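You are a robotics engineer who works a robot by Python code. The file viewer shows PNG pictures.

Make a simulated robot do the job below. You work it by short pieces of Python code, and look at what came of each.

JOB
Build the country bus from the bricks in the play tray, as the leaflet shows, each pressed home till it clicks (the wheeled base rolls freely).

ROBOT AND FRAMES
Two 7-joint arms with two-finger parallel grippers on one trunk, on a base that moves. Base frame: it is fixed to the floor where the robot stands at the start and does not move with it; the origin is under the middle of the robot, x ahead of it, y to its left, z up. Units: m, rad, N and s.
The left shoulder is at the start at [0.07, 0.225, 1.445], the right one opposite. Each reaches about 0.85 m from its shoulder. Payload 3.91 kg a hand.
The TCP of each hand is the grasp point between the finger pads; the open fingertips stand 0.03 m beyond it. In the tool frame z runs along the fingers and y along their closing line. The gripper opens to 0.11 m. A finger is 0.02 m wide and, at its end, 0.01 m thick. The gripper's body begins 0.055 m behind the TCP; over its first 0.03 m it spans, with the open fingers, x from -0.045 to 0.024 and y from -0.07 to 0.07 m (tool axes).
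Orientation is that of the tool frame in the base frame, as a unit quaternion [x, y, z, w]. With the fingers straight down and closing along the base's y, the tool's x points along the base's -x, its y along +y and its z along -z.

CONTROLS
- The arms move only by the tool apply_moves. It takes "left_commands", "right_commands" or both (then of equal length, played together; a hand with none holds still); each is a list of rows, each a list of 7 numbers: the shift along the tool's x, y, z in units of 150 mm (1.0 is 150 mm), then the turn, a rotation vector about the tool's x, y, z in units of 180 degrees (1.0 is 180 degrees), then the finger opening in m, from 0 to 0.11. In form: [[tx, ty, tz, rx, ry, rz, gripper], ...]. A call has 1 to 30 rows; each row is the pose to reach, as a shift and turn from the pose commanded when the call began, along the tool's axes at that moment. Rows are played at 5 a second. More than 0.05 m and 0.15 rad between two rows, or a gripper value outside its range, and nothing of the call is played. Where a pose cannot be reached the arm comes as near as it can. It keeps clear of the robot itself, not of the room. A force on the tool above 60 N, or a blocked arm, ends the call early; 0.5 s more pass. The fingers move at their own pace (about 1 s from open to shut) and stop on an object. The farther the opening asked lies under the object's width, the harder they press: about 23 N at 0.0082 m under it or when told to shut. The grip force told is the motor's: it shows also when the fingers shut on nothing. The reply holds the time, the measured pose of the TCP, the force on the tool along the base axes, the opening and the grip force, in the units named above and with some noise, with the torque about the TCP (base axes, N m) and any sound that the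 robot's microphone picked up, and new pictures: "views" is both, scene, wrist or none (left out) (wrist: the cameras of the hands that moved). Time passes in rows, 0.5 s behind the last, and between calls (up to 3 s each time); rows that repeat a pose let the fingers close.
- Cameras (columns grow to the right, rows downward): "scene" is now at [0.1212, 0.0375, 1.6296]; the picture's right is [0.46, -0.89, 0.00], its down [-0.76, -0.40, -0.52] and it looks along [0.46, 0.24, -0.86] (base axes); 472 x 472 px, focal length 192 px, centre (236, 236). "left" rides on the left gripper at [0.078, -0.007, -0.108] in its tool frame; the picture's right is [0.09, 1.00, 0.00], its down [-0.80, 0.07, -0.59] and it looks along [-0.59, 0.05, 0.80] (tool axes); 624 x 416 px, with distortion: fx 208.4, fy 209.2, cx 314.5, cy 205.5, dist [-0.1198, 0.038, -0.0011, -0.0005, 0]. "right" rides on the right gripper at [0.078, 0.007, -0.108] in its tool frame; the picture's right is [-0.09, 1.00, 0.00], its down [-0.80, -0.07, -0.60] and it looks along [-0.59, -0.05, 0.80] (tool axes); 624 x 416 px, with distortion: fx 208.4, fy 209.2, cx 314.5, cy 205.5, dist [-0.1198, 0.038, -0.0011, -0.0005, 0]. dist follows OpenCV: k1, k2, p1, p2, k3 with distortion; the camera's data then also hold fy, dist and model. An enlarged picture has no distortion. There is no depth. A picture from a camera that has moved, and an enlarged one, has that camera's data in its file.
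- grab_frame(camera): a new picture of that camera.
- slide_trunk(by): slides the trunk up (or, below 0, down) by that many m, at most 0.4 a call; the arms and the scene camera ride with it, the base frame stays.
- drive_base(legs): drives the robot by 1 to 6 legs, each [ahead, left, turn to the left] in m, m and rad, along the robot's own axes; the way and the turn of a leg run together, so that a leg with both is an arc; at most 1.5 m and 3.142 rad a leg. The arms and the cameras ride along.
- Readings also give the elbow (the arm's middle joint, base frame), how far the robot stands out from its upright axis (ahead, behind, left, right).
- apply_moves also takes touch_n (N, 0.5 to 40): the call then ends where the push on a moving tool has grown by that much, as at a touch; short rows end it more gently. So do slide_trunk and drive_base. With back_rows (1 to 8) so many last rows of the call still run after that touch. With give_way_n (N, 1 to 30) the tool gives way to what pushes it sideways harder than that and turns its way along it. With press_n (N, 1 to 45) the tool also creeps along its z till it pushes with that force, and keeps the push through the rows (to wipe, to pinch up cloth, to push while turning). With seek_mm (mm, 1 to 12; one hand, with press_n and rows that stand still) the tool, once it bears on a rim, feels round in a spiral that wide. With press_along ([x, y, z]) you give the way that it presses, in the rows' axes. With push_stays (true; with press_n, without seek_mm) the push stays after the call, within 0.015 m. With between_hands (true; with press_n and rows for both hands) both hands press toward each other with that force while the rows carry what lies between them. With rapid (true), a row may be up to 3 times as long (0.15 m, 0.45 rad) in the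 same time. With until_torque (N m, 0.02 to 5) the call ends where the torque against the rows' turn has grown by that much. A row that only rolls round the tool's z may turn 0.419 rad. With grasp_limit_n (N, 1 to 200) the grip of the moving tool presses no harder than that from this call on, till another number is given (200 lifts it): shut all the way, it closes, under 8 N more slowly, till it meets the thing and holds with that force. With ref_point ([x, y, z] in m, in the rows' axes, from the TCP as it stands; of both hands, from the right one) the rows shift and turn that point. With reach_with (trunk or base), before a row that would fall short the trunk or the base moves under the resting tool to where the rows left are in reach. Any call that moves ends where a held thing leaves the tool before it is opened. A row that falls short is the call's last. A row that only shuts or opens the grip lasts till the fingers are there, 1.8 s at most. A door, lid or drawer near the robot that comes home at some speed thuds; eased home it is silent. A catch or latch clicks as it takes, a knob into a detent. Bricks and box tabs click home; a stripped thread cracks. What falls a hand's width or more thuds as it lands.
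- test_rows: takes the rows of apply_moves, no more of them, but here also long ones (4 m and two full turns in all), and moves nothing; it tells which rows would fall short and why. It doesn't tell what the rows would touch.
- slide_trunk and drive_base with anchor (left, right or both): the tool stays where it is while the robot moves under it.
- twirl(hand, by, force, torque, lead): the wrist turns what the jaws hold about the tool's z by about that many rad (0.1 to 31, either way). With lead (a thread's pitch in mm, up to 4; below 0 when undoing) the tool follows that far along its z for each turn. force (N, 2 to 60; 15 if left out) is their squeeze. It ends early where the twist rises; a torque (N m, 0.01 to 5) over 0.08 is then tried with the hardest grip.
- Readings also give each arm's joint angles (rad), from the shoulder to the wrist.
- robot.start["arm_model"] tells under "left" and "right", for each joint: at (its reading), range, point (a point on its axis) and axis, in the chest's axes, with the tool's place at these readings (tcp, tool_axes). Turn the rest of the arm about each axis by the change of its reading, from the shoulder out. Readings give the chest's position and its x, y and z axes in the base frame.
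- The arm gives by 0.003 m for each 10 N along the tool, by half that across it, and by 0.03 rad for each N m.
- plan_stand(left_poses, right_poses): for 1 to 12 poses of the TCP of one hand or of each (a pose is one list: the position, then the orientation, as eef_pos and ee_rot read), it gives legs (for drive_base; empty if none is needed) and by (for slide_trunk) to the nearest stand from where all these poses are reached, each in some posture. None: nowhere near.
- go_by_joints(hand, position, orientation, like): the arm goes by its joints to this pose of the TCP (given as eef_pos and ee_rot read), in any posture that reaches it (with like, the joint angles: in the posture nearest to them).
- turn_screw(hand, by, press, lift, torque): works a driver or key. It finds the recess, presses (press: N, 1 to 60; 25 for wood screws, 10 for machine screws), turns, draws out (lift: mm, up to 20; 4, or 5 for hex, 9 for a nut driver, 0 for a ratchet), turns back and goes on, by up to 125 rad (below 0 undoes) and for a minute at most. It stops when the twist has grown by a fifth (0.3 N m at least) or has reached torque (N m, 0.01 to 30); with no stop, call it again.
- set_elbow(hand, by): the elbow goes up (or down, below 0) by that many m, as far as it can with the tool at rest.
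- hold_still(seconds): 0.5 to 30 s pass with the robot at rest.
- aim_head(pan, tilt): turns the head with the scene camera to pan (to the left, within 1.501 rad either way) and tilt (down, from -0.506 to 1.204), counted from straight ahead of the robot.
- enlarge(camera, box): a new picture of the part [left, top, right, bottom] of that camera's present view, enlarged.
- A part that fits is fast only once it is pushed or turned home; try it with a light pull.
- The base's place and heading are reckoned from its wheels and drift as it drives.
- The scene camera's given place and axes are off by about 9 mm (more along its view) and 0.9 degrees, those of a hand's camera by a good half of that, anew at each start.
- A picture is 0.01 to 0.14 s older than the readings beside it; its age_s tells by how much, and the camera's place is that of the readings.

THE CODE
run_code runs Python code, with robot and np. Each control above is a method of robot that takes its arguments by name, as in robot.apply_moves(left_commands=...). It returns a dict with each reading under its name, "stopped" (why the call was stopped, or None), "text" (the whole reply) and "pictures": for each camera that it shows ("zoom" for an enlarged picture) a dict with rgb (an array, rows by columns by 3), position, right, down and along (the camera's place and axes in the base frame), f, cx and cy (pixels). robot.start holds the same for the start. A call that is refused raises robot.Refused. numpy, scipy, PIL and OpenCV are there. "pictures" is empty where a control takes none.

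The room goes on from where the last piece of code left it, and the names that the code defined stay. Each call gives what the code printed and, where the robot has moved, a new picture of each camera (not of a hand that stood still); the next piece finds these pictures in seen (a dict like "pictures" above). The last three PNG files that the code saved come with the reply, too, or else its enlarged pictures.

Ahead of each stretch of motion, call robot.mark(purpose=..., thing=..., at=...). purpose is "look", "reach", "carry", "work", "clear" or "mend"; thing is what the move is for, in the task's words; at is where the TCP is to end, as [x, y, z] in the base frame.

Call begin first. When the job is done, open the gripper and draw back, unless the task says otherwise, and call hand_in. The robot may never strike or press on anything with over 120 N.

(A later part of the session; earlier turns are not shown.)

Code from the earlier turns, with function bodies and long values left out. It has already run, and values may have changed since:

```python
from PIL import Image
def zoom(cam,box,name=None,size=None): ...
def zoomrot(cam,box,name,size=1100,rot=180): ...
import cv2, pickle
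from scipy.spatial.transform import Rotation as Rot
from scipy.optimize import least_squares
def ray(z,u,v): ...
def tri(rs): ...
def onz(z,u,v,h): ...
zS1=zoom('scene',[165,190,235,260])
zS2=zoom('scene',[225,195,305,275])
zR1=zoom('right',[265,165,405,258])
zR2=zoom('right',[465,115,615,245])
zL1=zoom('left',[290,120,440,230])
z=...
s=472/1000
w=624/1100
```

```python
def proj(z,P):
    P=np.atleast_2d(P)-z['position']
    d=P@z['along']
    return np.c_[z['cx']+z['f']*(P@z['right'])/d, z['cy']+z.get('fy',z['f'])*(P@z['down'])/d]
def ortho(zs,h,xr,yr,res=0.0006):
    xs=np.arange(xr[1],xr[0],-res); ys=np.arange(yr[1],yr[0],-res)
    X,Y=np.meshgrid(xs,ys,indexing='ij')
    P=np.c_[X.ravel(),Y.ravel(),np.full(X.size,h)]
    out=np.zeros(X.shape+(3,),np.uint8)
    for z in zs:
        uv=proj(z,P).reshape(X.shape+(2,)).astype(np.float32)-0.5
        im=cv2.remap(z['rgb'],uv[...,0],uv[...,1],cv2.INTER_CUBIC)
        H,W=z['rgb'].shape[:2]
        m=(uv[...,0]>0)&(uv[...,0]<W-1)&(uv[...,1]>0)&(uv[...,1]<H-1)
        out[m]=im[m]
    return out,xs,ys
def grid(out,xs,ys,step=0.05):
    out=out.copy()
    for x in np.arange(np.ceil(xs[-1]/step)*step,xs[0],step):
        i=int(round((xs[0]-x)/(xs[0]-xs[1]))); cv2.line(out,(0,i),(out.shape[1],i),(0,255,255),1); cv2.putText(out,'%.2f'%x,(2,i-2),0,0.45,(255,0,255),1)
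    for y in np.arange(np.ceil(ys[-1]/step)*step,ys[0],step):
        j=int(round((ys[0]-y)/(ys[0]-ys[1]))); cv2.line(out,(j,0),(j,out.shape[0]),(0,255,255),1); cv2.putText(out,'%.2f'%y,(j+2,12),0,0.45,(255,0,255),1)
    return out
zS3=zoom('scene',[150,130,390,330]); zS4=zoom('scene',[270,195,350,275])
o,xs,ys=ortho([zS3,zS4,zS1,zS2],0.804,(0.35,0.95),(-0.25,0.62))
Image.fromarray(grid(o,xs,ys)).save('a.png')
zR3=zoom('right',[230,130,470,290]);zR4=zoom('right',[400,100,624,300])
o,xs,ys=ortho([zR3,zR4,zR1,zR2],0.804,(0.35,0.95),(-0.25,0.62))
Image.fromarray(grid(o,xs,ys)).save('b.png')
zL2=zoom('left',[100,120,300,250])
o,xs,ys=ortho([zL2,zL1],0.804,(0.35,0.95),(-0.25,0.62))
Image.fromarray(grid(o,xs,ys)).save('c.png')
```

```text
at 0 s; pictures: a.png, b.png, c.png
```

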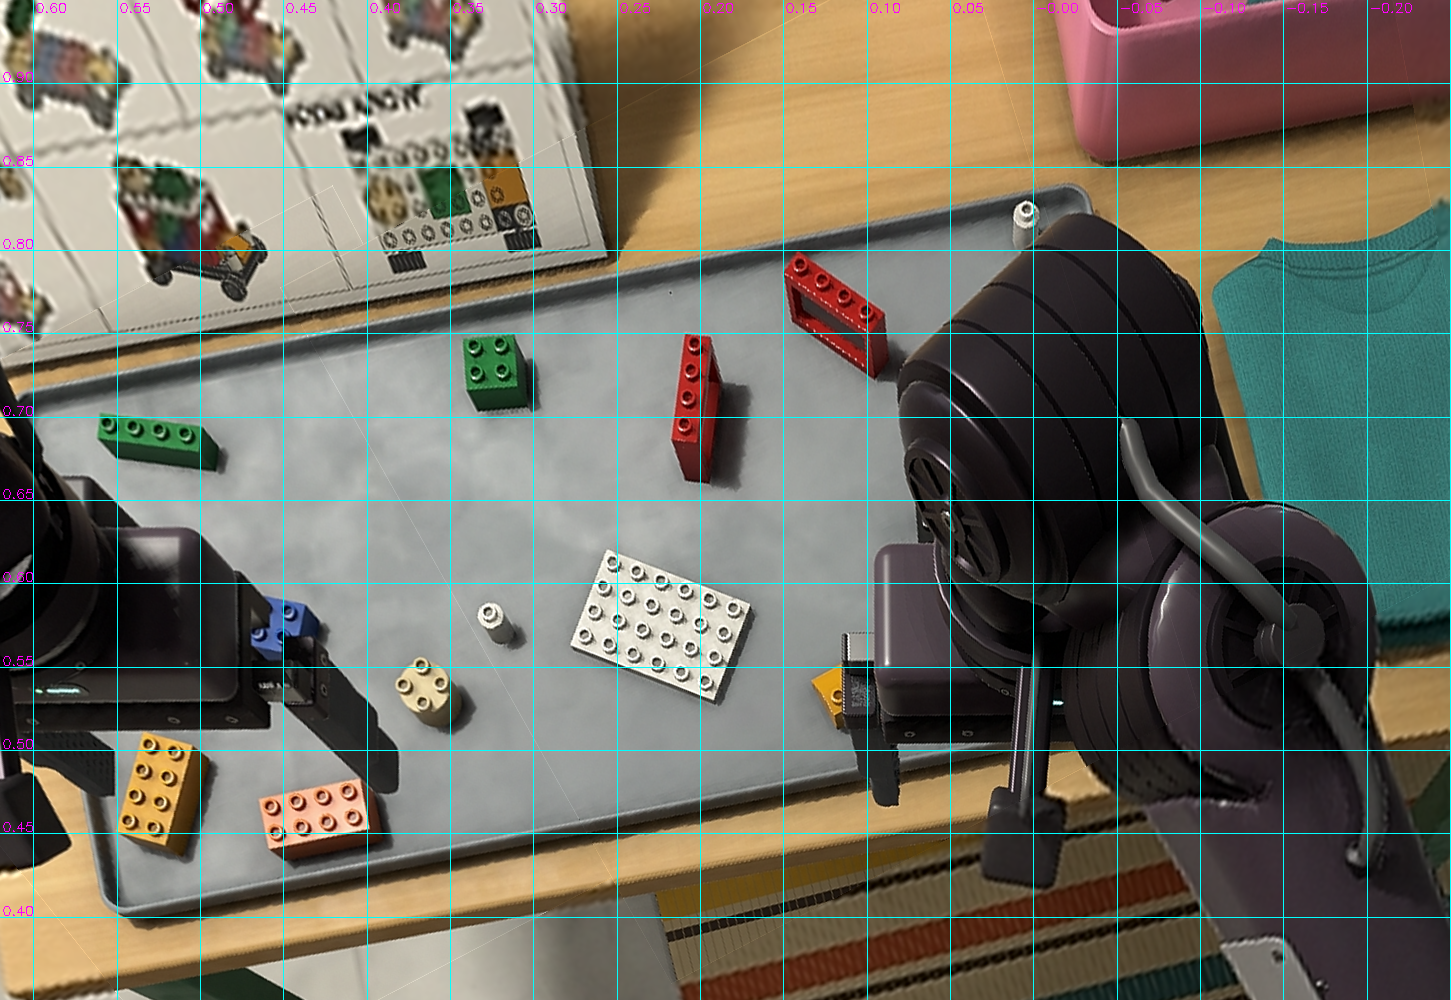

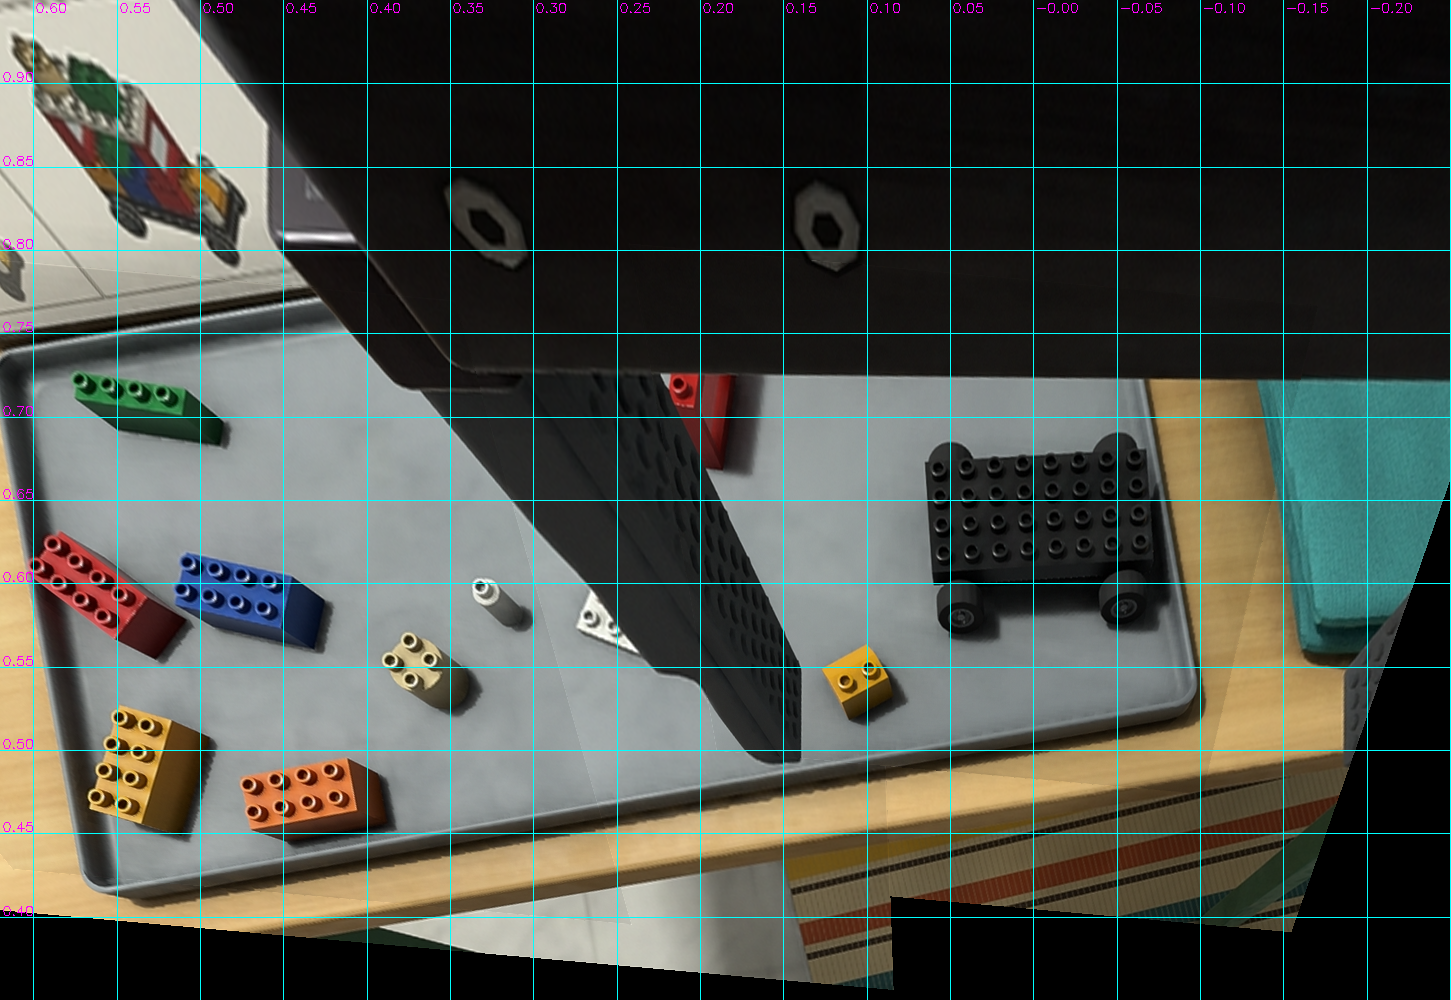

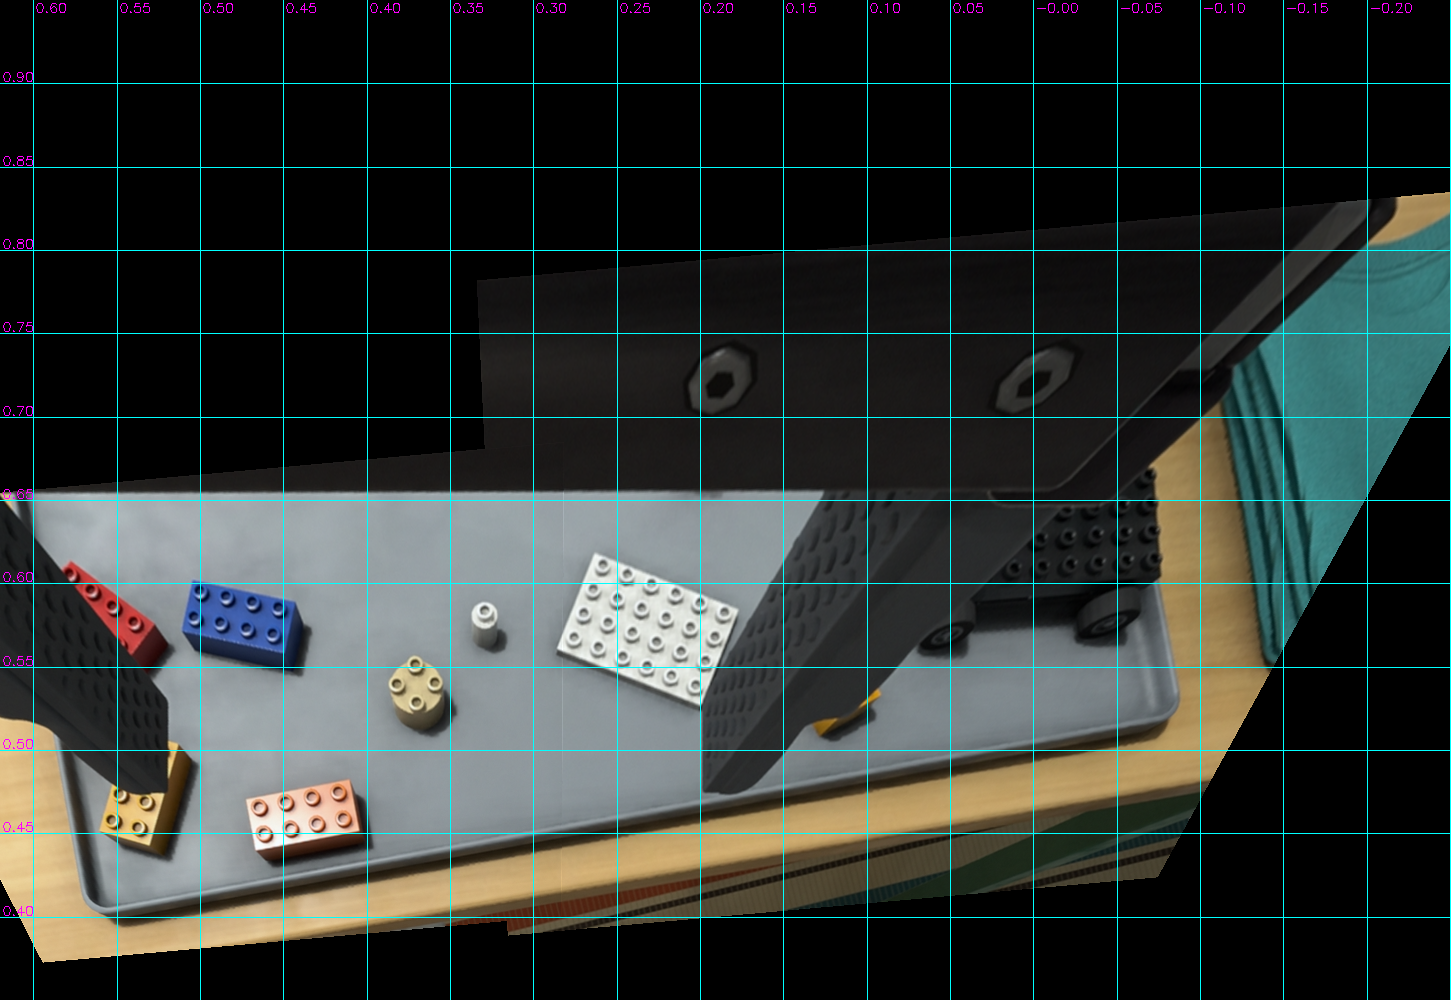

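```python
def undist(p,f=160,size=(900,700)):
    K=np.array([[p['f'],0,p['cx']],[0,p['fy'],p['cy']],[0,0,1]]); K2=np.array([[f,0,size[0]/2],[0,f,size[1]/2],[0,0,1.]])
    m1,m2=cv2.initUndistortRectifyMap(K,p['dist'],None,K2,size,cv2.CV_32FC1)
    q=dict(p); q['rgb']=cv2.remap(p['rgb'],m1,m2,cv2.INTER_LINEAR); q.update(f=f,fy=f,cx=size[0]/2,cy=size[1]/2); return q
P0=robot.start['pictures']
o,xs,ys=ortho([undist(P0['right'],208)],0.0,(0.0,1.0),(-0.9,0.9),0.0015)
Image.fromarray(grid(o,xs,ys,0.1)).save('a.png')
z=zoom('left',[0,150,200,300],'b.png',1100)
z=zoom('right',[150,160,330,280],'c.png',1100)
```

```text
at 0 s; pictures: a.png, b.png, c.png
```

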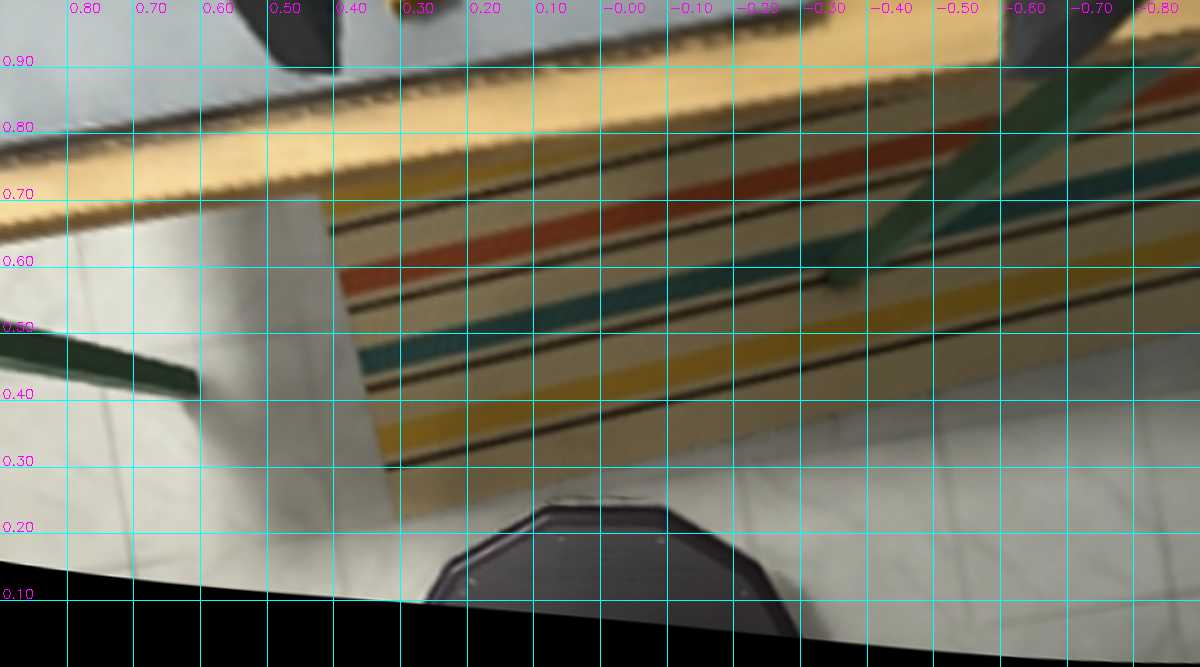

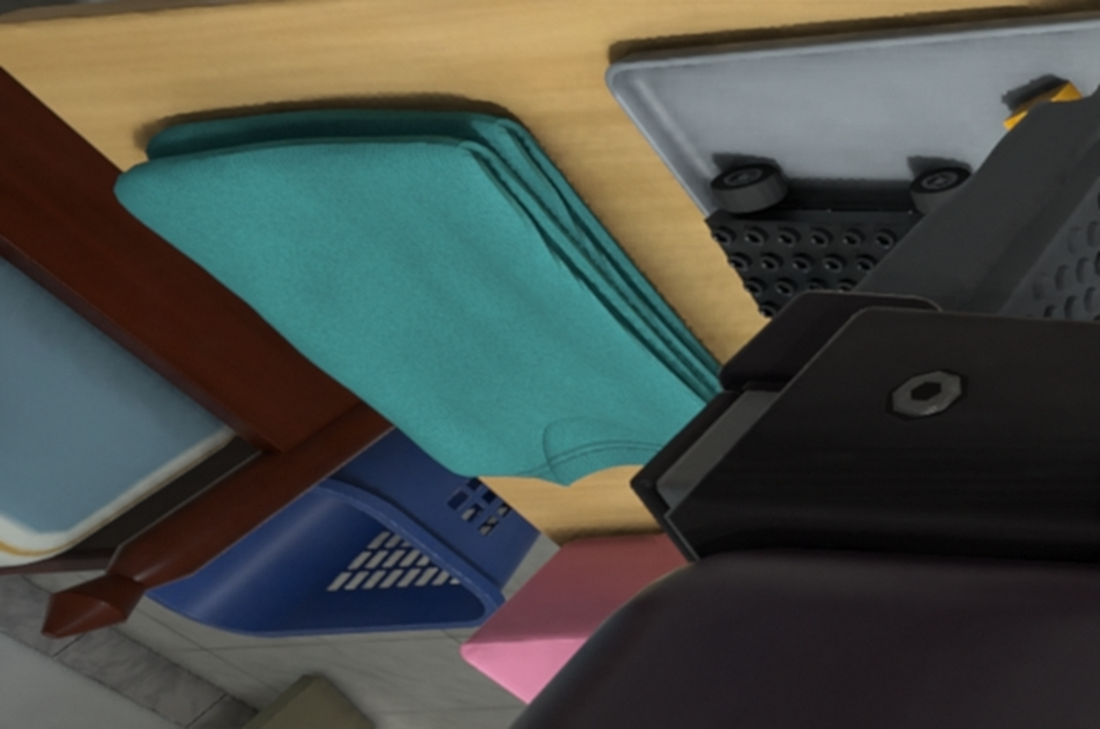

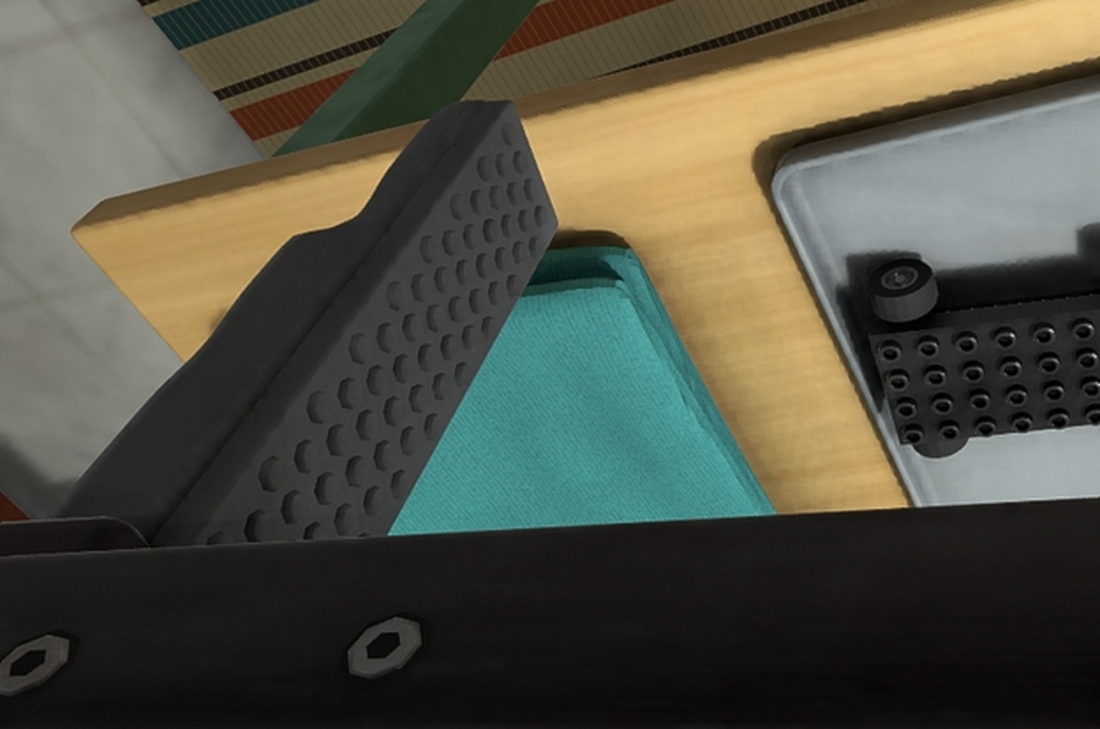

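```python
zRb=zoom('right',[268,182,368,249],'a.png',1500)
zLb=zoom('left',[118,170,208,230],'b.png',1500)
zSw=zoom('scene',[248,202,290,230],'c.png',1200)
print({a:(b if a!='rgb' else b.shape) for a,b in zRb.items()})
```

```text
{'position': array([0.2984, 0.0168, 1.1963]), 'right': array([0.0889, 0.996 , 0.0002]), 'down': array([ 0.8013, -0.0717,  0.594 ]), 'along': array([ 0.5917, -0.0526, -0.8044]), 'f': 1274.6, 'cx': 289.9, 'cy': 144.7, 'age_s': 0.102, 'rgb': (414, 624, 3)}
at 0 s; pictures: a.png, b.png, c.png
```

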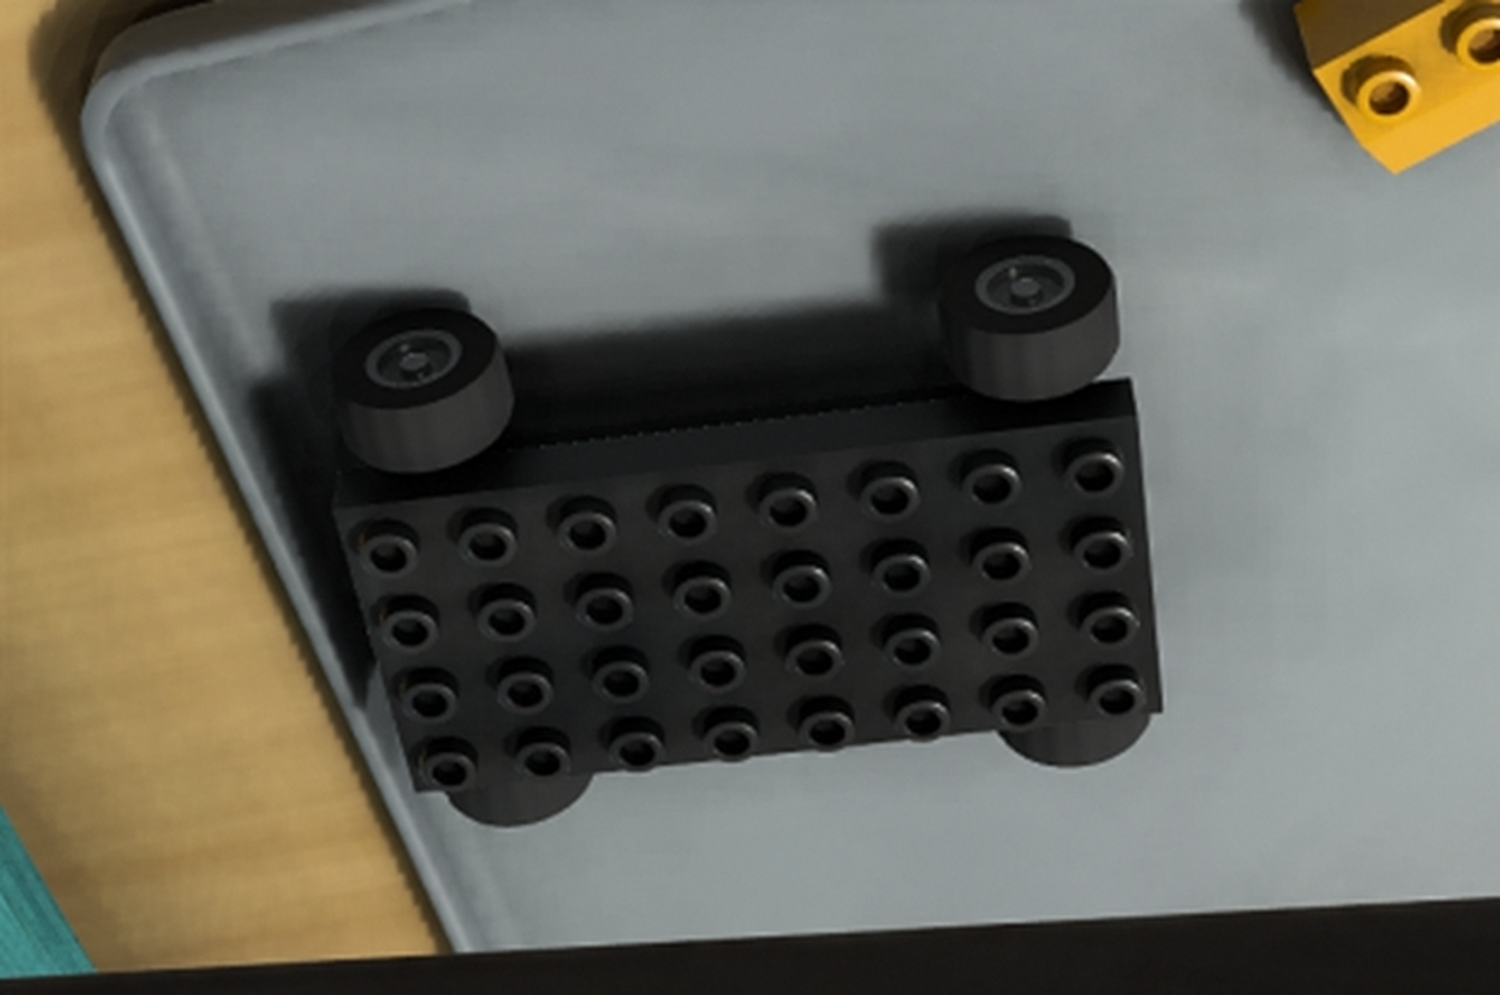

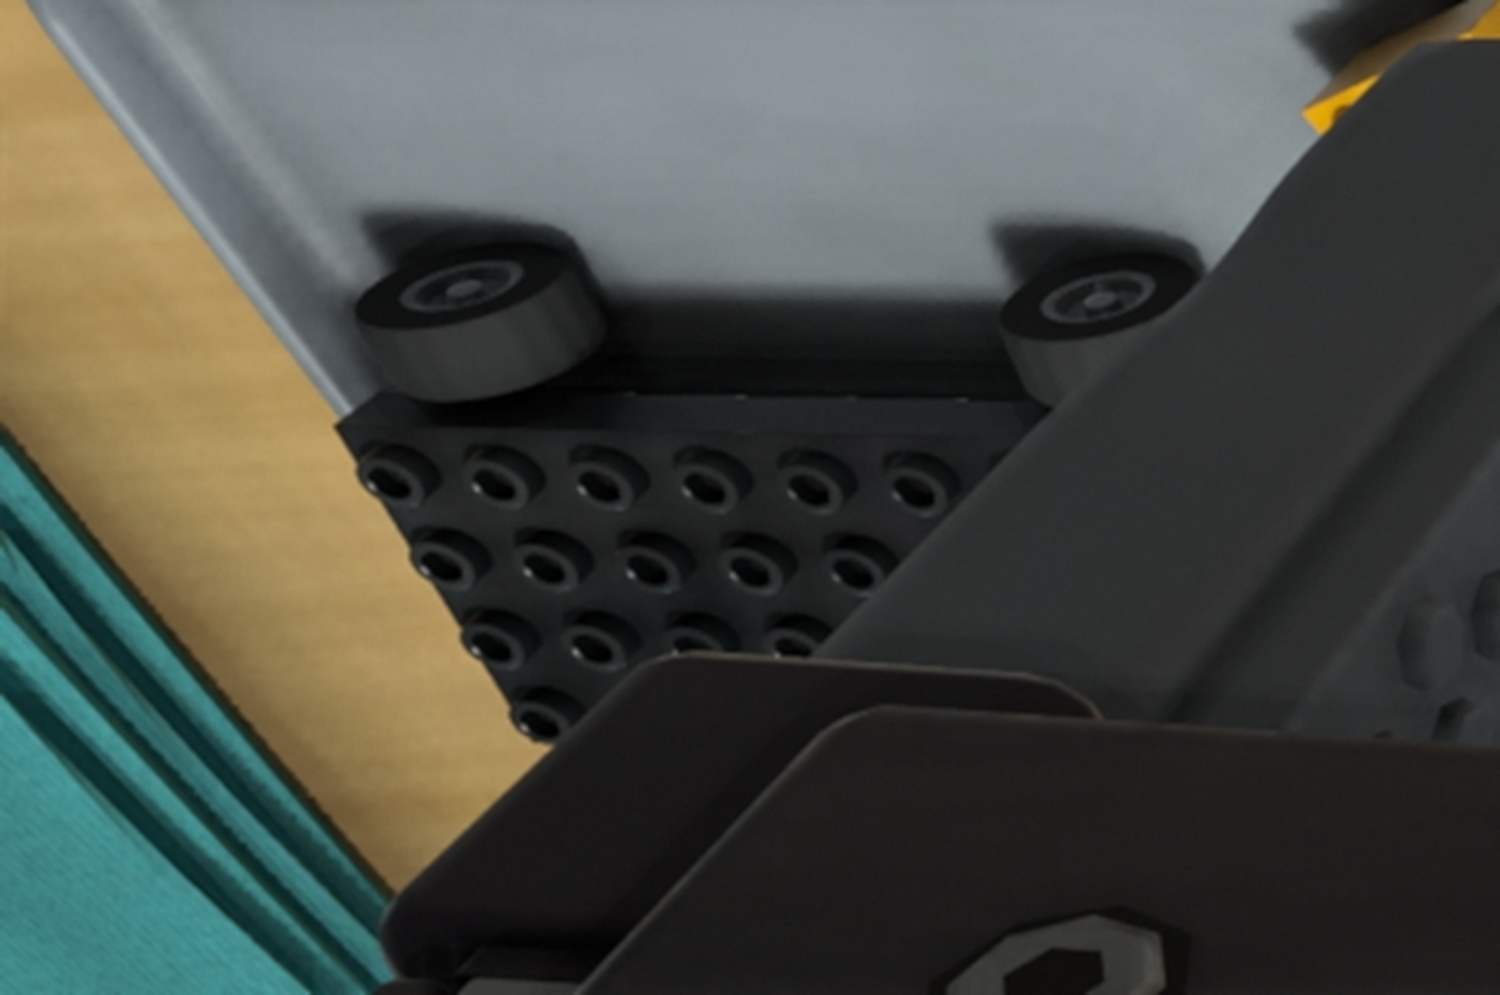

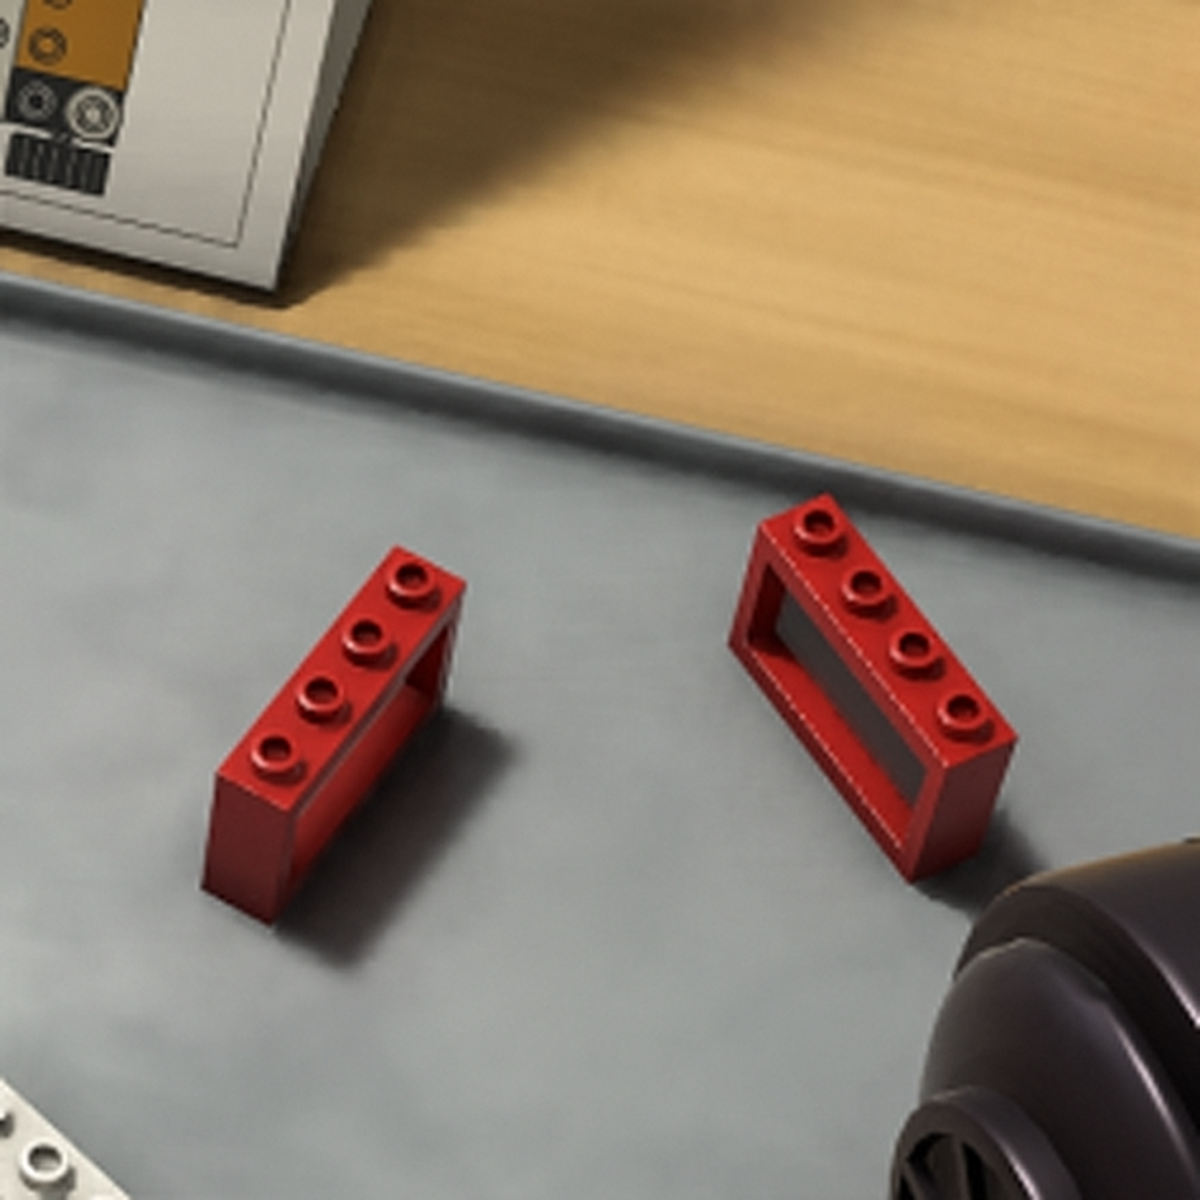

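```python
PITCH=0.016
k=624/1500
rowsuv=[[(390,553),(487,541),(588,530),(687,518),(789,507),(889,495),(993,483),(1095,471)],
[(409,629),(505,618),(603,607),(701,595),(799,583),(899,572),(1000,560),(1101,549)],
[(429,701),(524,690),(620,680),(716,668),(813,657),(910,646),(1010,635),(1108,623)],
[(448,769),(542,759),(635,749),(731,738),(825,728),(921,717),(1018,707),(1115,695)]]
uv=np.array(rowsuv).reshape(-1,2)*k
# bus frame: x = forward (towards +y of base frame), y = left (towards -x), z up
Pm=np.array([[(i-3.5)*PITCH,(1.5-j)*PITCH,0] for j in range(4) for i in range(8)])
def T(x,y,z,yaw): 
    M=np.eye(4);M[:3,:3]=Rot.from_euler('z',yaw).as_matrix();M[:3,3]=[x,y,z];return M
def ap(M,P): return np.atleast_2d(P)@M[:3,:3].T+M[:3,3]
s_=least_squares(lambda p:(proj(zRb,ap(T(*p),Pm))-uv).ravel(),[0.63,0,0.815,1.57]);print(s_.x,np.degrees(s_.x[3]),np.abs(s_.fun).max())
Tb=T(*s_.x)
kl=624/1500
uvl=np.array([(390,483),(497,484),(603,485),(708,486),(814,487),(918,488),(443,565),(548,566),(652,567),(755,568),(857,569),(494,644),(595,645),(542,721)])*kl
Pl=Pm[[0,1,2,3,4,5,8,9,10,11,12,16,17,24]]
s2=least_squares(lambda p:(proj(zLb,ap(T(*p),Pl))-uvl).ravel(),[0.63,0,0.815,1.57]);print(s2.x,np.degrees(s2.x[3]),np.abs(s2.fun).max())
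Tl=T(*s2.x)
def rayb(z,Tb,u,v):
    o,d=ray(z,u,v);Ti=np.linalg.inv(Tb);return ap(Ti,o)[0],Ti[:3,:3]@d
for a,b in [((413,361),(463,288)),((1025,286),(1099,300)),((336,509),(335,426))]:
    print(tri([rayb(zRb,Tb,a[0]*k,a[1]*k),rayb(zLb,Tl,b[0]*k,b[1]*k)]))
def onplane(z,Tb,u,v,ax,val):
    o,d=rayb(z,Tb,u,v);return o+d*(val-o[ax])/d[ax]
for u,v in [(336,509),(1137,414),(1162,711),(414,791)]: print('deck',onplane(zRb,Tb,u*k,v*k,2,-0.004))
print(onplane(zRb,Tb,1131*k,379*k,1,0.032))
for lat in (0.047,0.049,0.051):
  print(lat,[onplane(zRb,Tb,u*k,v*k,1,lat)*1000 for u,v in [(1025,286),(1030,333),(1115,280),(1025,237),(413,361),(418,408),(498,350)]])
```

```text
[ 0.6286 -0.0026  0.8242  1.6317] 93.49229149448523 0.8383922324267701
[0.6187 0.0061 0.8239 1.6398] 93.95375389898909 1.3632904798346601
(array([-0.049 ,  0.0458, -0.0208]), [np.float64(8.366515995477018e-06), np.float64(8.366515995515639e-06)])
(array([ 0.049 ,  0.0461, -0.0203]), [np.float64(7.509914915156722e-05), np.float64(7.509914915158906e-05)])
(array([-0.0631,  0.0316, -0.0032]), [np.float64(2.734943812187695e-06), np.float64(2.734943812211948e-06)])
deck [-0.0633  0.031  -0.004 ]
deck [ 0.0637  0.031  -0.004 ]
deck [ 0.0637 -0.0324 -0.004 ]
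deck [-0.0637 -0.032  -0.004 ]
[ 0.0637  0.032  -0.0117]
0.047 [array([ 48.9892,  47.    , -19.1308]), array([48.6833, 47.    , -6.7377]), array([ 62.9064,  47.    , -17.8063]), array([ 50.1418,  47.    , -32.4439]), array([-48.6149,  47.    , -19.0897]), array([-46.8652,  47.    ,  -6.4794]), array([-34.8577,  47.    , -19.2529])]
0.049 [array([ 48.9219,  49.    , -16.351 ]), array([48.6181, 49.    , -4.0459]), array([ 62.7402,  49.    , -15.0358]), array([ 50.0663,  49.    , -29.5695]), array([-47.9886,  49.    , -16.3101]), array([-46.2514,  49.    ,  -3.7894]), array([-34.3292,  49.    , -16.4722])]
0.051 [array([ 48.8545,  51.    , -13.5711]), array([48.553 , 51.    , -1.3542]), array([ 62.574 ,  51.    , -12.2654]), array([ 49.9908,  51.    , -26.695 ]), array([-47.3623,  51.    , -13.5305]), array([-45.6376,  51.    ,  -1.0995]), array([-33.8007,  51.    , -13.6915])]
at 0 s; pictures: none, as the robot has not moved
```

```python
AM=robot.start['arm_model']
def fk(side,q,allp=False):
    m=AM[side];R=np.eye(3);t=np.zeros(3);pts=[];axs=[]
    for i in range(7):
        p=R@np.array(m['point'][i])+t;a=R@np.array(m['axis'][i]);a/=np.linalg.norm(a)
        pts.append(p);axs.append(a)
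        Ri=Rot.from_rotvec(a*(q[i]-m['at'][i])).as_matrix()
        R=Ri@R;t=Ri@(t-p)+p
    P=R@np.array(m['tcp'])+t;RR=R@np.array(m['tool_axes']).T
    return (P,RR,np.array(pts),np.array(axs)) if allp else (P,RR)
for sd in ('left','right'):
    P,RR,pts,axs=fk(sd,AM[sd]['at'],True);print(np.linalg.norm(pts[3]-pts[1]),np.linalg.norm(pts[5]-pts[3]),np.linalg.norm(P-pts[5]))
def Rdown(yaw,tilt=0):
    # fingers down; tool x (camera side) points along heading yaw; tilt>0: fingers point towards -x_tool side... camera goes down
    x=np.array([np.cos(yaw),np.sin(yaw),0]);z=np.array([0,0,-1.]);y=np.cross(z,x)
    R=np.c_[x,y,z]
    return R@Rot.from_rotvec([0,-tilt,0]).as_matrix()
print(Rdown(np.pi), Rdown(np.pi/2,np.radians(-60)))
def pose7(p,R): return [float(v) for v in list(p)+list(Rot.from_matrix(R).as_quat())]
# shirts
zSs=zoom('scene',[300,215,380,295],'a.png',1000)
zLs=zoom('left',[0,150,200,300]);zRs=zoom('right',[150,160,330,280])
print(tri([ray(zLs,470*w,143*w),ray(zRs,622*w,280*w)]),tri([ray(zLs,510*w,120*w),ray(zRs,632*w,248*w)]),tri([ray(zLs,617*w,70*w),ray(zRs,780*w,160*w)]))
D=np.radians
Lp=[((0.581,0.478,0.825),170),((0.59,0.56,0.825),143),((0.478,0.535,0.825),75),((0.693,0.533,0.825),170),((0.735,0.327,0.825),90),((0.75,0.118,0.84),140),((0.53,0.11,0.825),120),((0.625,0.025,0.95),93),((0.625,0.025,0.85),93),((0.81,0.005,0.83),170),((0.81,0.005,0.9),170)]
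print(robot.plan_stand(left_poses=[pose7(p,Rdown(D(a))) for p,a in Lp],right_poses=[pose7((0.63,0.015,0.817),Rdown(D(93),D(-60))),pose7((0.63,-0.06,0.825),Rdown(D(93),D(-30)))]))
```

```text
0.30063635841328307 0.34517985167155973 0.19000278945320778
0.3006367575663362 0.3598193018724815 0.19000278945320778
[[-1.  0.  0.]
 [ 0.  1.  0.]
 [ 0.  0. -1.]] [[ 0.     1.     0.   ]
 [ 0.5   -0.     0.866]
 [ 0.866  0.    -0.5  ]]
(array([ 0.568 , -0.1654,  0.8093]), [np.float64(0.0033743239117814995), np.float64(0.0033743239117815277)]) (array([ 0.5683, -0.1675,  0.7856]), [np.float64(0.003568844285324166), np.float64(0.0035688442853242202)]) (array([ 0.5316, -0.0958,  0.7885]), [np.float64(0.0017971505224129438), np.float64(0.001797150522413047)])
{'stopped': None, 'text': 'legs: [[0.3, -0.075, 0.0]]\nby: -0.2', 'legs': [[0.3, -0.075, 0.0]], 'by': -0.2, 'pictures': {}}
at 0 s; pictures: scene, a.png
```

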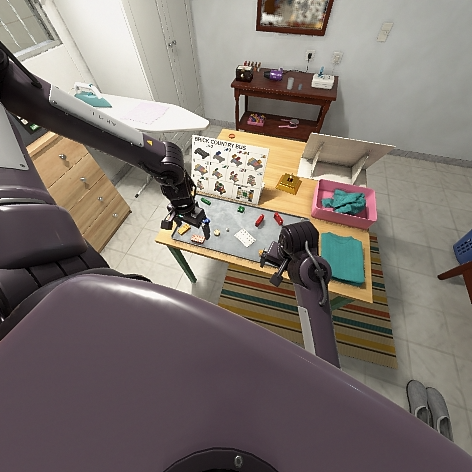

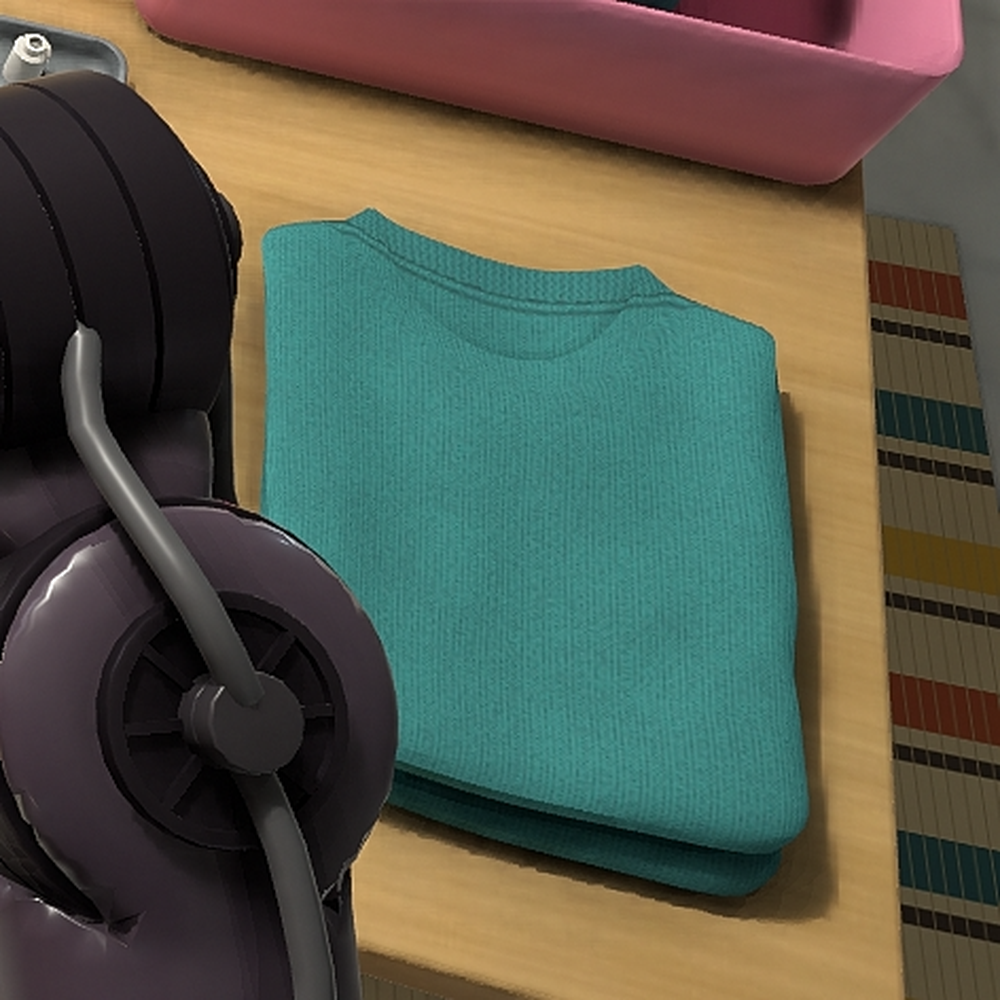

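```python
def ik(side,P,R,q0,iters=150,mid=0.02):
    lo,hi=np.array(AM[side]['range']).T;q=np.array(q0,float)
    for it in range(iters):
        p,r,pts,axs=fk(side,q,True)
        e=np.r_[P-p,0.25*Rot.from_matrix(R@r.T).as_rotvec()]
        J=np.r_[np.cross(axs,p-pts).T,0.25*axs.T]
        Ji=J.T@np.linalg.inv(J@J.T+1e-4*np.eye(6))
        g=-((q-(lo+hi)/2)/((hi-lo)/2))**5
        dq=Ji@e+((np.eye(7)-Ji@J)@g*mid*5 if it<iters-15 else 0)
        n=np.abs(dq).max()
        if n>0.2:dq*=0.2/n
        q=np.clip(q+dq,lo,hi)
    p,r,pts,axs=fk(side,q,True)
    return q,np.linalg.norm(P-p)+0.25*Rot.from_matrix(R@r.T).magnitude(),pts
def evalstand(x0,y0,h,dz,verbose=False):
    C=T(x0,y0,1.445+dz,h);Ci=np.linalg.inv(C);res=[]
    for side,lst in (('left',[(p,Rdown(D(a))) for p,a in Lp]),('right',[((0.63,-0.06,0.825),Rdown(D(93),D(-30))),((0.63,0.015,0.817),Rdown(D(93),D(-60)))])):
        lo,hi=np.array(AM[side]['range']).T
        for p,R in lst:
            q,e,pts=ik(side,ap(Ci,p)[0],Ci[:3,:3]@R,AM[side]['at'],60)
            m=np.minimum(q-lo,hi-q).min();res.append((e,m))
            if verbose:print(side,p,q.round(2),round(e,4),ap(C,pts[3])[0].round(2))
    return np.array(res)
for st in [(0.18,-0.03,0,-0.25),(0.22,-0.03,0,-0.25),(0.22,-0.03,0,-0.18),(0.2,0.0,-0.2,-0.25),(0.22,0.03,-0.25,-0.2)]:
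    r=evalstand(*st);print(st,r[:,0].round(3),r[:,1].round(2))
evalstand(0.22,-0.03,0,-0.25,True)
```

```text
(0.18, -0.03, 0, -0.25) [0.    0.    0.    0.069 0.053 0.216 0.059 0.122 0.2   0.422 0.378 0.    0.133] [0.34 0.22 0.49 0.   0.   0.   0.   0.   0.   0.   0.   0.08 0.  ]
(0.22, -0.03, 0, -0.25) [0.    0.    0.    0.    0.    0.165 0.055 0.097 0.179 0.374 0.326 0.    0.129] [0.58 0.42 0.45 0.02 0.   0.   0.   0.   0.   0.   0.   0.1  0.  ]
(0.22, -0.03, 0, -0.18) [0.    0.    0.    0.15  0.121 0.252 0.174 0.149 0.261 0.44  0.374 0.009 0.158] [0.14 0.03 0.65 0.   0.   0.   0.   0.   0.   0.   0.   0.   0.  ]
(0.2, 0.0, -0.2, -0.25) [0.    0.    0.    0.    0.    0.059 0.    0.017 0.1   0.286 0.229 0.    0.166] [0.6  0.59 0.37 0.31 0.15 0.   0.   0.   0.   0.   0.   0.04 0.  ]
(0.22, 0.03, -0.25, -0.2) [0.    0.    0.    0.    0.    0.114 0.124 0.06  0.176 0.319 0.246 0.    0.144] [0.62 0.64 0.48 0.31 0.05 0.   0.   0.   0.   0.   0.   0.01 0.  ]
left (0.581, 0.478, 0.825) [-0.57  1.92 -0.11  1.72 -0.84  0.2   1.71] 0.0 [0.36 0.47 1.27]
left (0.59, 0.56, 0.825) [-0.73  2.01 -0.14  1.45 -0.68  0.42  1.15] 0.0 [0.38 0.46 1.28]
left (0.478, 0.535, 0.825) [-0.26  2.11 -0.81  1.83 -0.42  0.29  0.01] 0.0 [0.33 0.46 1.33]
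left (0.693, 0.533, 0.825) [-1.13  2.27  0.13  1.19 -0.57  0.61  1.84] 0.0 [0.47 0.42 1.26]
left (0.735, 0.327, 0.825) [-1.15  2.48  0.41  1.49 -0.7   0.39  0.81] 0.0003 [0.51 0.37 1.28]
left (0.75, 0.118, 0.84) [-1.15  2.57  0.81  1.53 -0.91  0.3   2.01] 0.165 [0.53 0.34 1.29]
left (0.53, 0.11, 0.825) [-1.15  2.57  0.73  2.26 -0.86 -0.13  2.09] 0.0554 [0.53 0.34 1.29]
left (0.625, 0.025, 0.95) [-1.15  2.57  1.22  1.96 -1.25  0.24  1.58] 0.0968 [0.53 0.34 1.3 ]
left (0.625, 0.025, 0.85) [-1.15  2.57  0.98  1.93 -1.    0.09  1.59] 0.1791 [0.53 0.34 1.29]
left (0.81, 0.005, 0.83) [-1.15  2.57  0.9   1.31 -0.92  0.35  2.63] 0.3745 [0.53 0.34 1.29]
left (0.81, 0.005, 0.9) [-1.15  2.57  1.    1.3  -1.09  0.4   2.56] 0.3258 [0.53 0.34 1.29]
right (0.63, -0.06, 0.825) [-0.01 -0.28 -0.27  1.86  0.8  -1.91  1.03] 0.0 [ 0.3  -0.17  0.91]
right (0.63, 0.015, 0.817) [ 0.12 -0.4  -0.03  1.54  1.44 -2.01  0.2 ] 0.1295 [ 0.34 -0.14  0.92]
at 0 s; pictures: none, as the robot has not moved
```

```python
rng=np.random.default_rng(0)
def rodr(a,t):
    K=np.array([[0,-a[2],a[1]],[a[2],0,-a[0]],[-a[1],a[0],0]]);return np.eye(3)+np.sin(t)*K+(1-np.cos(t))*K@K
for sd in AM:
    AM[sd]['P']=np.array(AM[sd]['point']);A_=np.array(AM[sd]['axis']);AM[sd]['A']=A_/np.linalg.norm(A_,axis=1)[:,None]
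def fk(side,q,allp=False):
    m=AM[side];R=np.eye(3);t=np.zeros(3);pts=np.zeros((7,3));axs=np.zeros((7,3))
    for i in range(7):
        p=R@m['P'][i]+t;a=R@m['A'][i];pts[i]=p;axs[i]=a
        Ri=rodr(a,q[i]-m['at'][i]);R=Ri@R;t=Ri@(t-p)+p
    P=R@np.array(m['tcp'])+t;RR=R@np.array(m['tool_axes']).T
    return (P,RR,pts,axs) if allp else (P,RR)
def sols(side,p,R,st,n=14,pr=True):
    C=T(st[0],st[1],1.445+st[3],st[2]);Ci=np.linalg.inv(C);lo,hi=np.array(AM[side]['range']).T;out=[]
    for k_ in range(n):
        q,e,pts=ik(side,ap(Ci,p)[0],Ci[:3,:3]@R,rng.uniform(lo,hi),70)
        if e<0.002 and not any(np.abs(q-o[0]).max()<0.3 for o in out): out.append((q,np.minimum(q-lo,hi-q).min(),ap(C,pts[3])[0]))
    out.sort(key=lambda o:-o[1])
    if pr:
        print(side,p,st)
        for q,m,el in out: print('   ',q.round(2),round(m,2),el.round(2))
    return out
st=(0.2,-0.0,0,-0.25)
for p,a in [((0.625,0.025,0.85),93),((0.625,0.025,0.97),93),((0.59,0.56,0.825),143),((0.478,0.535,0.825),75),((0.75,0.118,0.84),140)]:
    sols('left',p,Rdown(D(a)),st)
for t in (-30,-60):
    sols('right',(0.63,0.0,0.82),Rdown(D(93),D(t)),st)
```

```text
left (0.625, 0.025, 0.85) (0.2, -0.0, 0, -0.25)
    [ 1.68  0.26 -1.98  1.71 -1.18  0.06  1.49] 0.28 [0.56 0.28 1.22]
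left (0.625, 0.025, 0.97) (0.2, -0.0, 0, -0.25)
    [ 2.07  0.26 -2.02  1.84 -1.14  0.39  1.6 ] 0.32 [0.53 0.28 1.33]
left (0.59, 0.56, 0.825) (0.2, -0.0, 0, -0.25)
    [1.79 0.28 2.18 1.45 0.92 0.28 2.31] 0.38 [0.55 0.32 1.25]
    [-0.81  1.95  0.1   1.47 -0.84  0.33  1.13] 0.34 [0.36 0.5  1.26]
    [ 1.25  1.44 -1.57  1.37 -1.25  0.02  0.86] 0.21 [0.32 0.52 1.18]
    [ 1.5   0.16  1.87  1.36  1.28 -0.    2.54] 0.19 [0.56 0.29 1.17]
    [ 0.92  1.43 -1.19  1.35 -1.3  -0.02  0.83] 0.16 [0.32 0.52 1.17]
left (0.478, 0.535, 0.825) (0.2, -0.0, 0, -0.25)
    [-0.32  2.12 -0.69  1.89 -0.46  0.24  0.08] 0.44 [0.33 0.48 1.33]
    [ 0.87  1.8  -1.39  1.82 -1.05  0.03 -0.22] 0.42 [0.23 0.52 1.23]
    [1.69 0.18 2.02 1.81 1.09 0.01 0.91] 0.38 [0.56 0.29 1.22]
    [ 1.21  1.8  -1.66  1.81 -1.13 -0.02 -0.26] 0.33 [0.22 0.52 1.21]
    [2.19 0.5  2.33 1.89 0.43 0.25 0.57] 0.24 [0.48 0.38 1.33]
    [ 0.25 -0.04  1.24  1.87 -0.65 -2.   -2.46] 0.01 [0.35 0.23 0.91]
left (0.75, 0.118, 0.84) (0.2, -0.0, 0, -0.25)
    [ 1.51  0.37 -1.79  1.22 -1.32  0.03  1.74] 0.15 [0.55 0.31 1.17]
    [ 0.43 -0.11 -0.16  1.45 -0.1  -1.9  -0.42] 0.11 [0.41 0.19 0.93]
    [ 0.48 -0.02 -0.37  1.42  0.48 -1.91 -0.82] 0.09 [0.42 0.21 0.94]
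right (0.63, 0.0, 0.82) (0.2, -0.0, 0, -0.25)
    [ 1.45  0.57 -1.91  1.75 -0.73  0.07 -2.05] 0.66 [ 0.53 -0.37  1.16]
    [ 1.16  0.6  -1.53  1.71 -0.99 -0.06 -2.21] 0.48 [ 0.5  -0.38  1.09]
    [ 0.08 -0.31 -0.32  1.72  0.92 -1.86  0.97] 0.09 [ 0.31 -0.13  0.91]
    [ 0.21 -0.17 -0.49  1.63  1.39 -2.    0.7 ] 0.01 [ 0.34 -0.17  0.91]
right (0.63, 0.0, 0.82) (0.2, -0.0, 0, -0.25)
    [ 1.21  0.76 -1.88  1.68 -0.27  0.42 -2.27] 0.69 [ 0.48 -0.42  1.11]
    [ 0.81  0.75 -1.29  1.64 -0.7   0.32 -2.53] 0.47 [ 0.44 -0.42  1.04]
at 0 s; pictures: none, as the robot has not moved
```

```python
S={'last':robot.start}
def upd(r):
    if 'left_eef_pos' in r or 'right_eef_pos' in r:
        d=dict(S['last']);d.update({k:v for k,v in r.items() if k!='pictures'});S['last']=d
    return r
def meas(side,r=None):
    r=r or S['last'];M=np.eye(4);M[:3,:3]=Rot.from_quat(r[side+'_ee_rot']).as_matrix();M[:3,3]=r[side+'_eef_pos'];return M
def mk(p,R):
    M=np.eye(4);M[:3,:3]=R;M[:3,3]=p;return M
def row(M0,M,g):
    Dm=np.linalg.inv(M0)@M
    return [float(v) for v in list(Dm[:3,3]/0.15)+list(Rot.from_matrix(Dm[:3,:3]).as_rotvec()/np.pi)+[g]]
M0=meas('left')
rows=[row(M0,mk((x,0.1,0.78),Rdown(np.pi*0.5)),0.11) for x in np.arange(0.34,0.0,-0.03)]
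print(robot.test_rows(left_commands=rows)['text'])
M0=meas('right')
rows=[row(M0,mk((x,-0.02,0.78),Rdown(np.pi)),0.11) for x in np.arange(0.34,0.0,-0.03)]
print(robot.test_rows(right_commands=rows)['text'])
```

```text
left hand would fall short: row 1, 2, 3, 4, 5, 6, 7, 8, 9, 10, 11, 12 (row 1: joint 1, 2 at its end (1 is at the shoulder); short by 0.287 m and 1.134 rad; another posture of the arm reaches the last pose; with reach_with the robot looks for a place from which the rows are in reach)
right hand would fall short: row 11, 12 (row 11: the arm would meet the robot's body; short by 0.007 m and 0.0 rad; no clear posture reaches the last pose from here; it does with the base 0.0 m ahead and 0.1 to the left; it does with the tool turned by [0.0, 0.262, 0.0] rad about the base axes; with reach_with the robot looks for a place from which the rows are in reach)
at 0 s; pictures: scene
```

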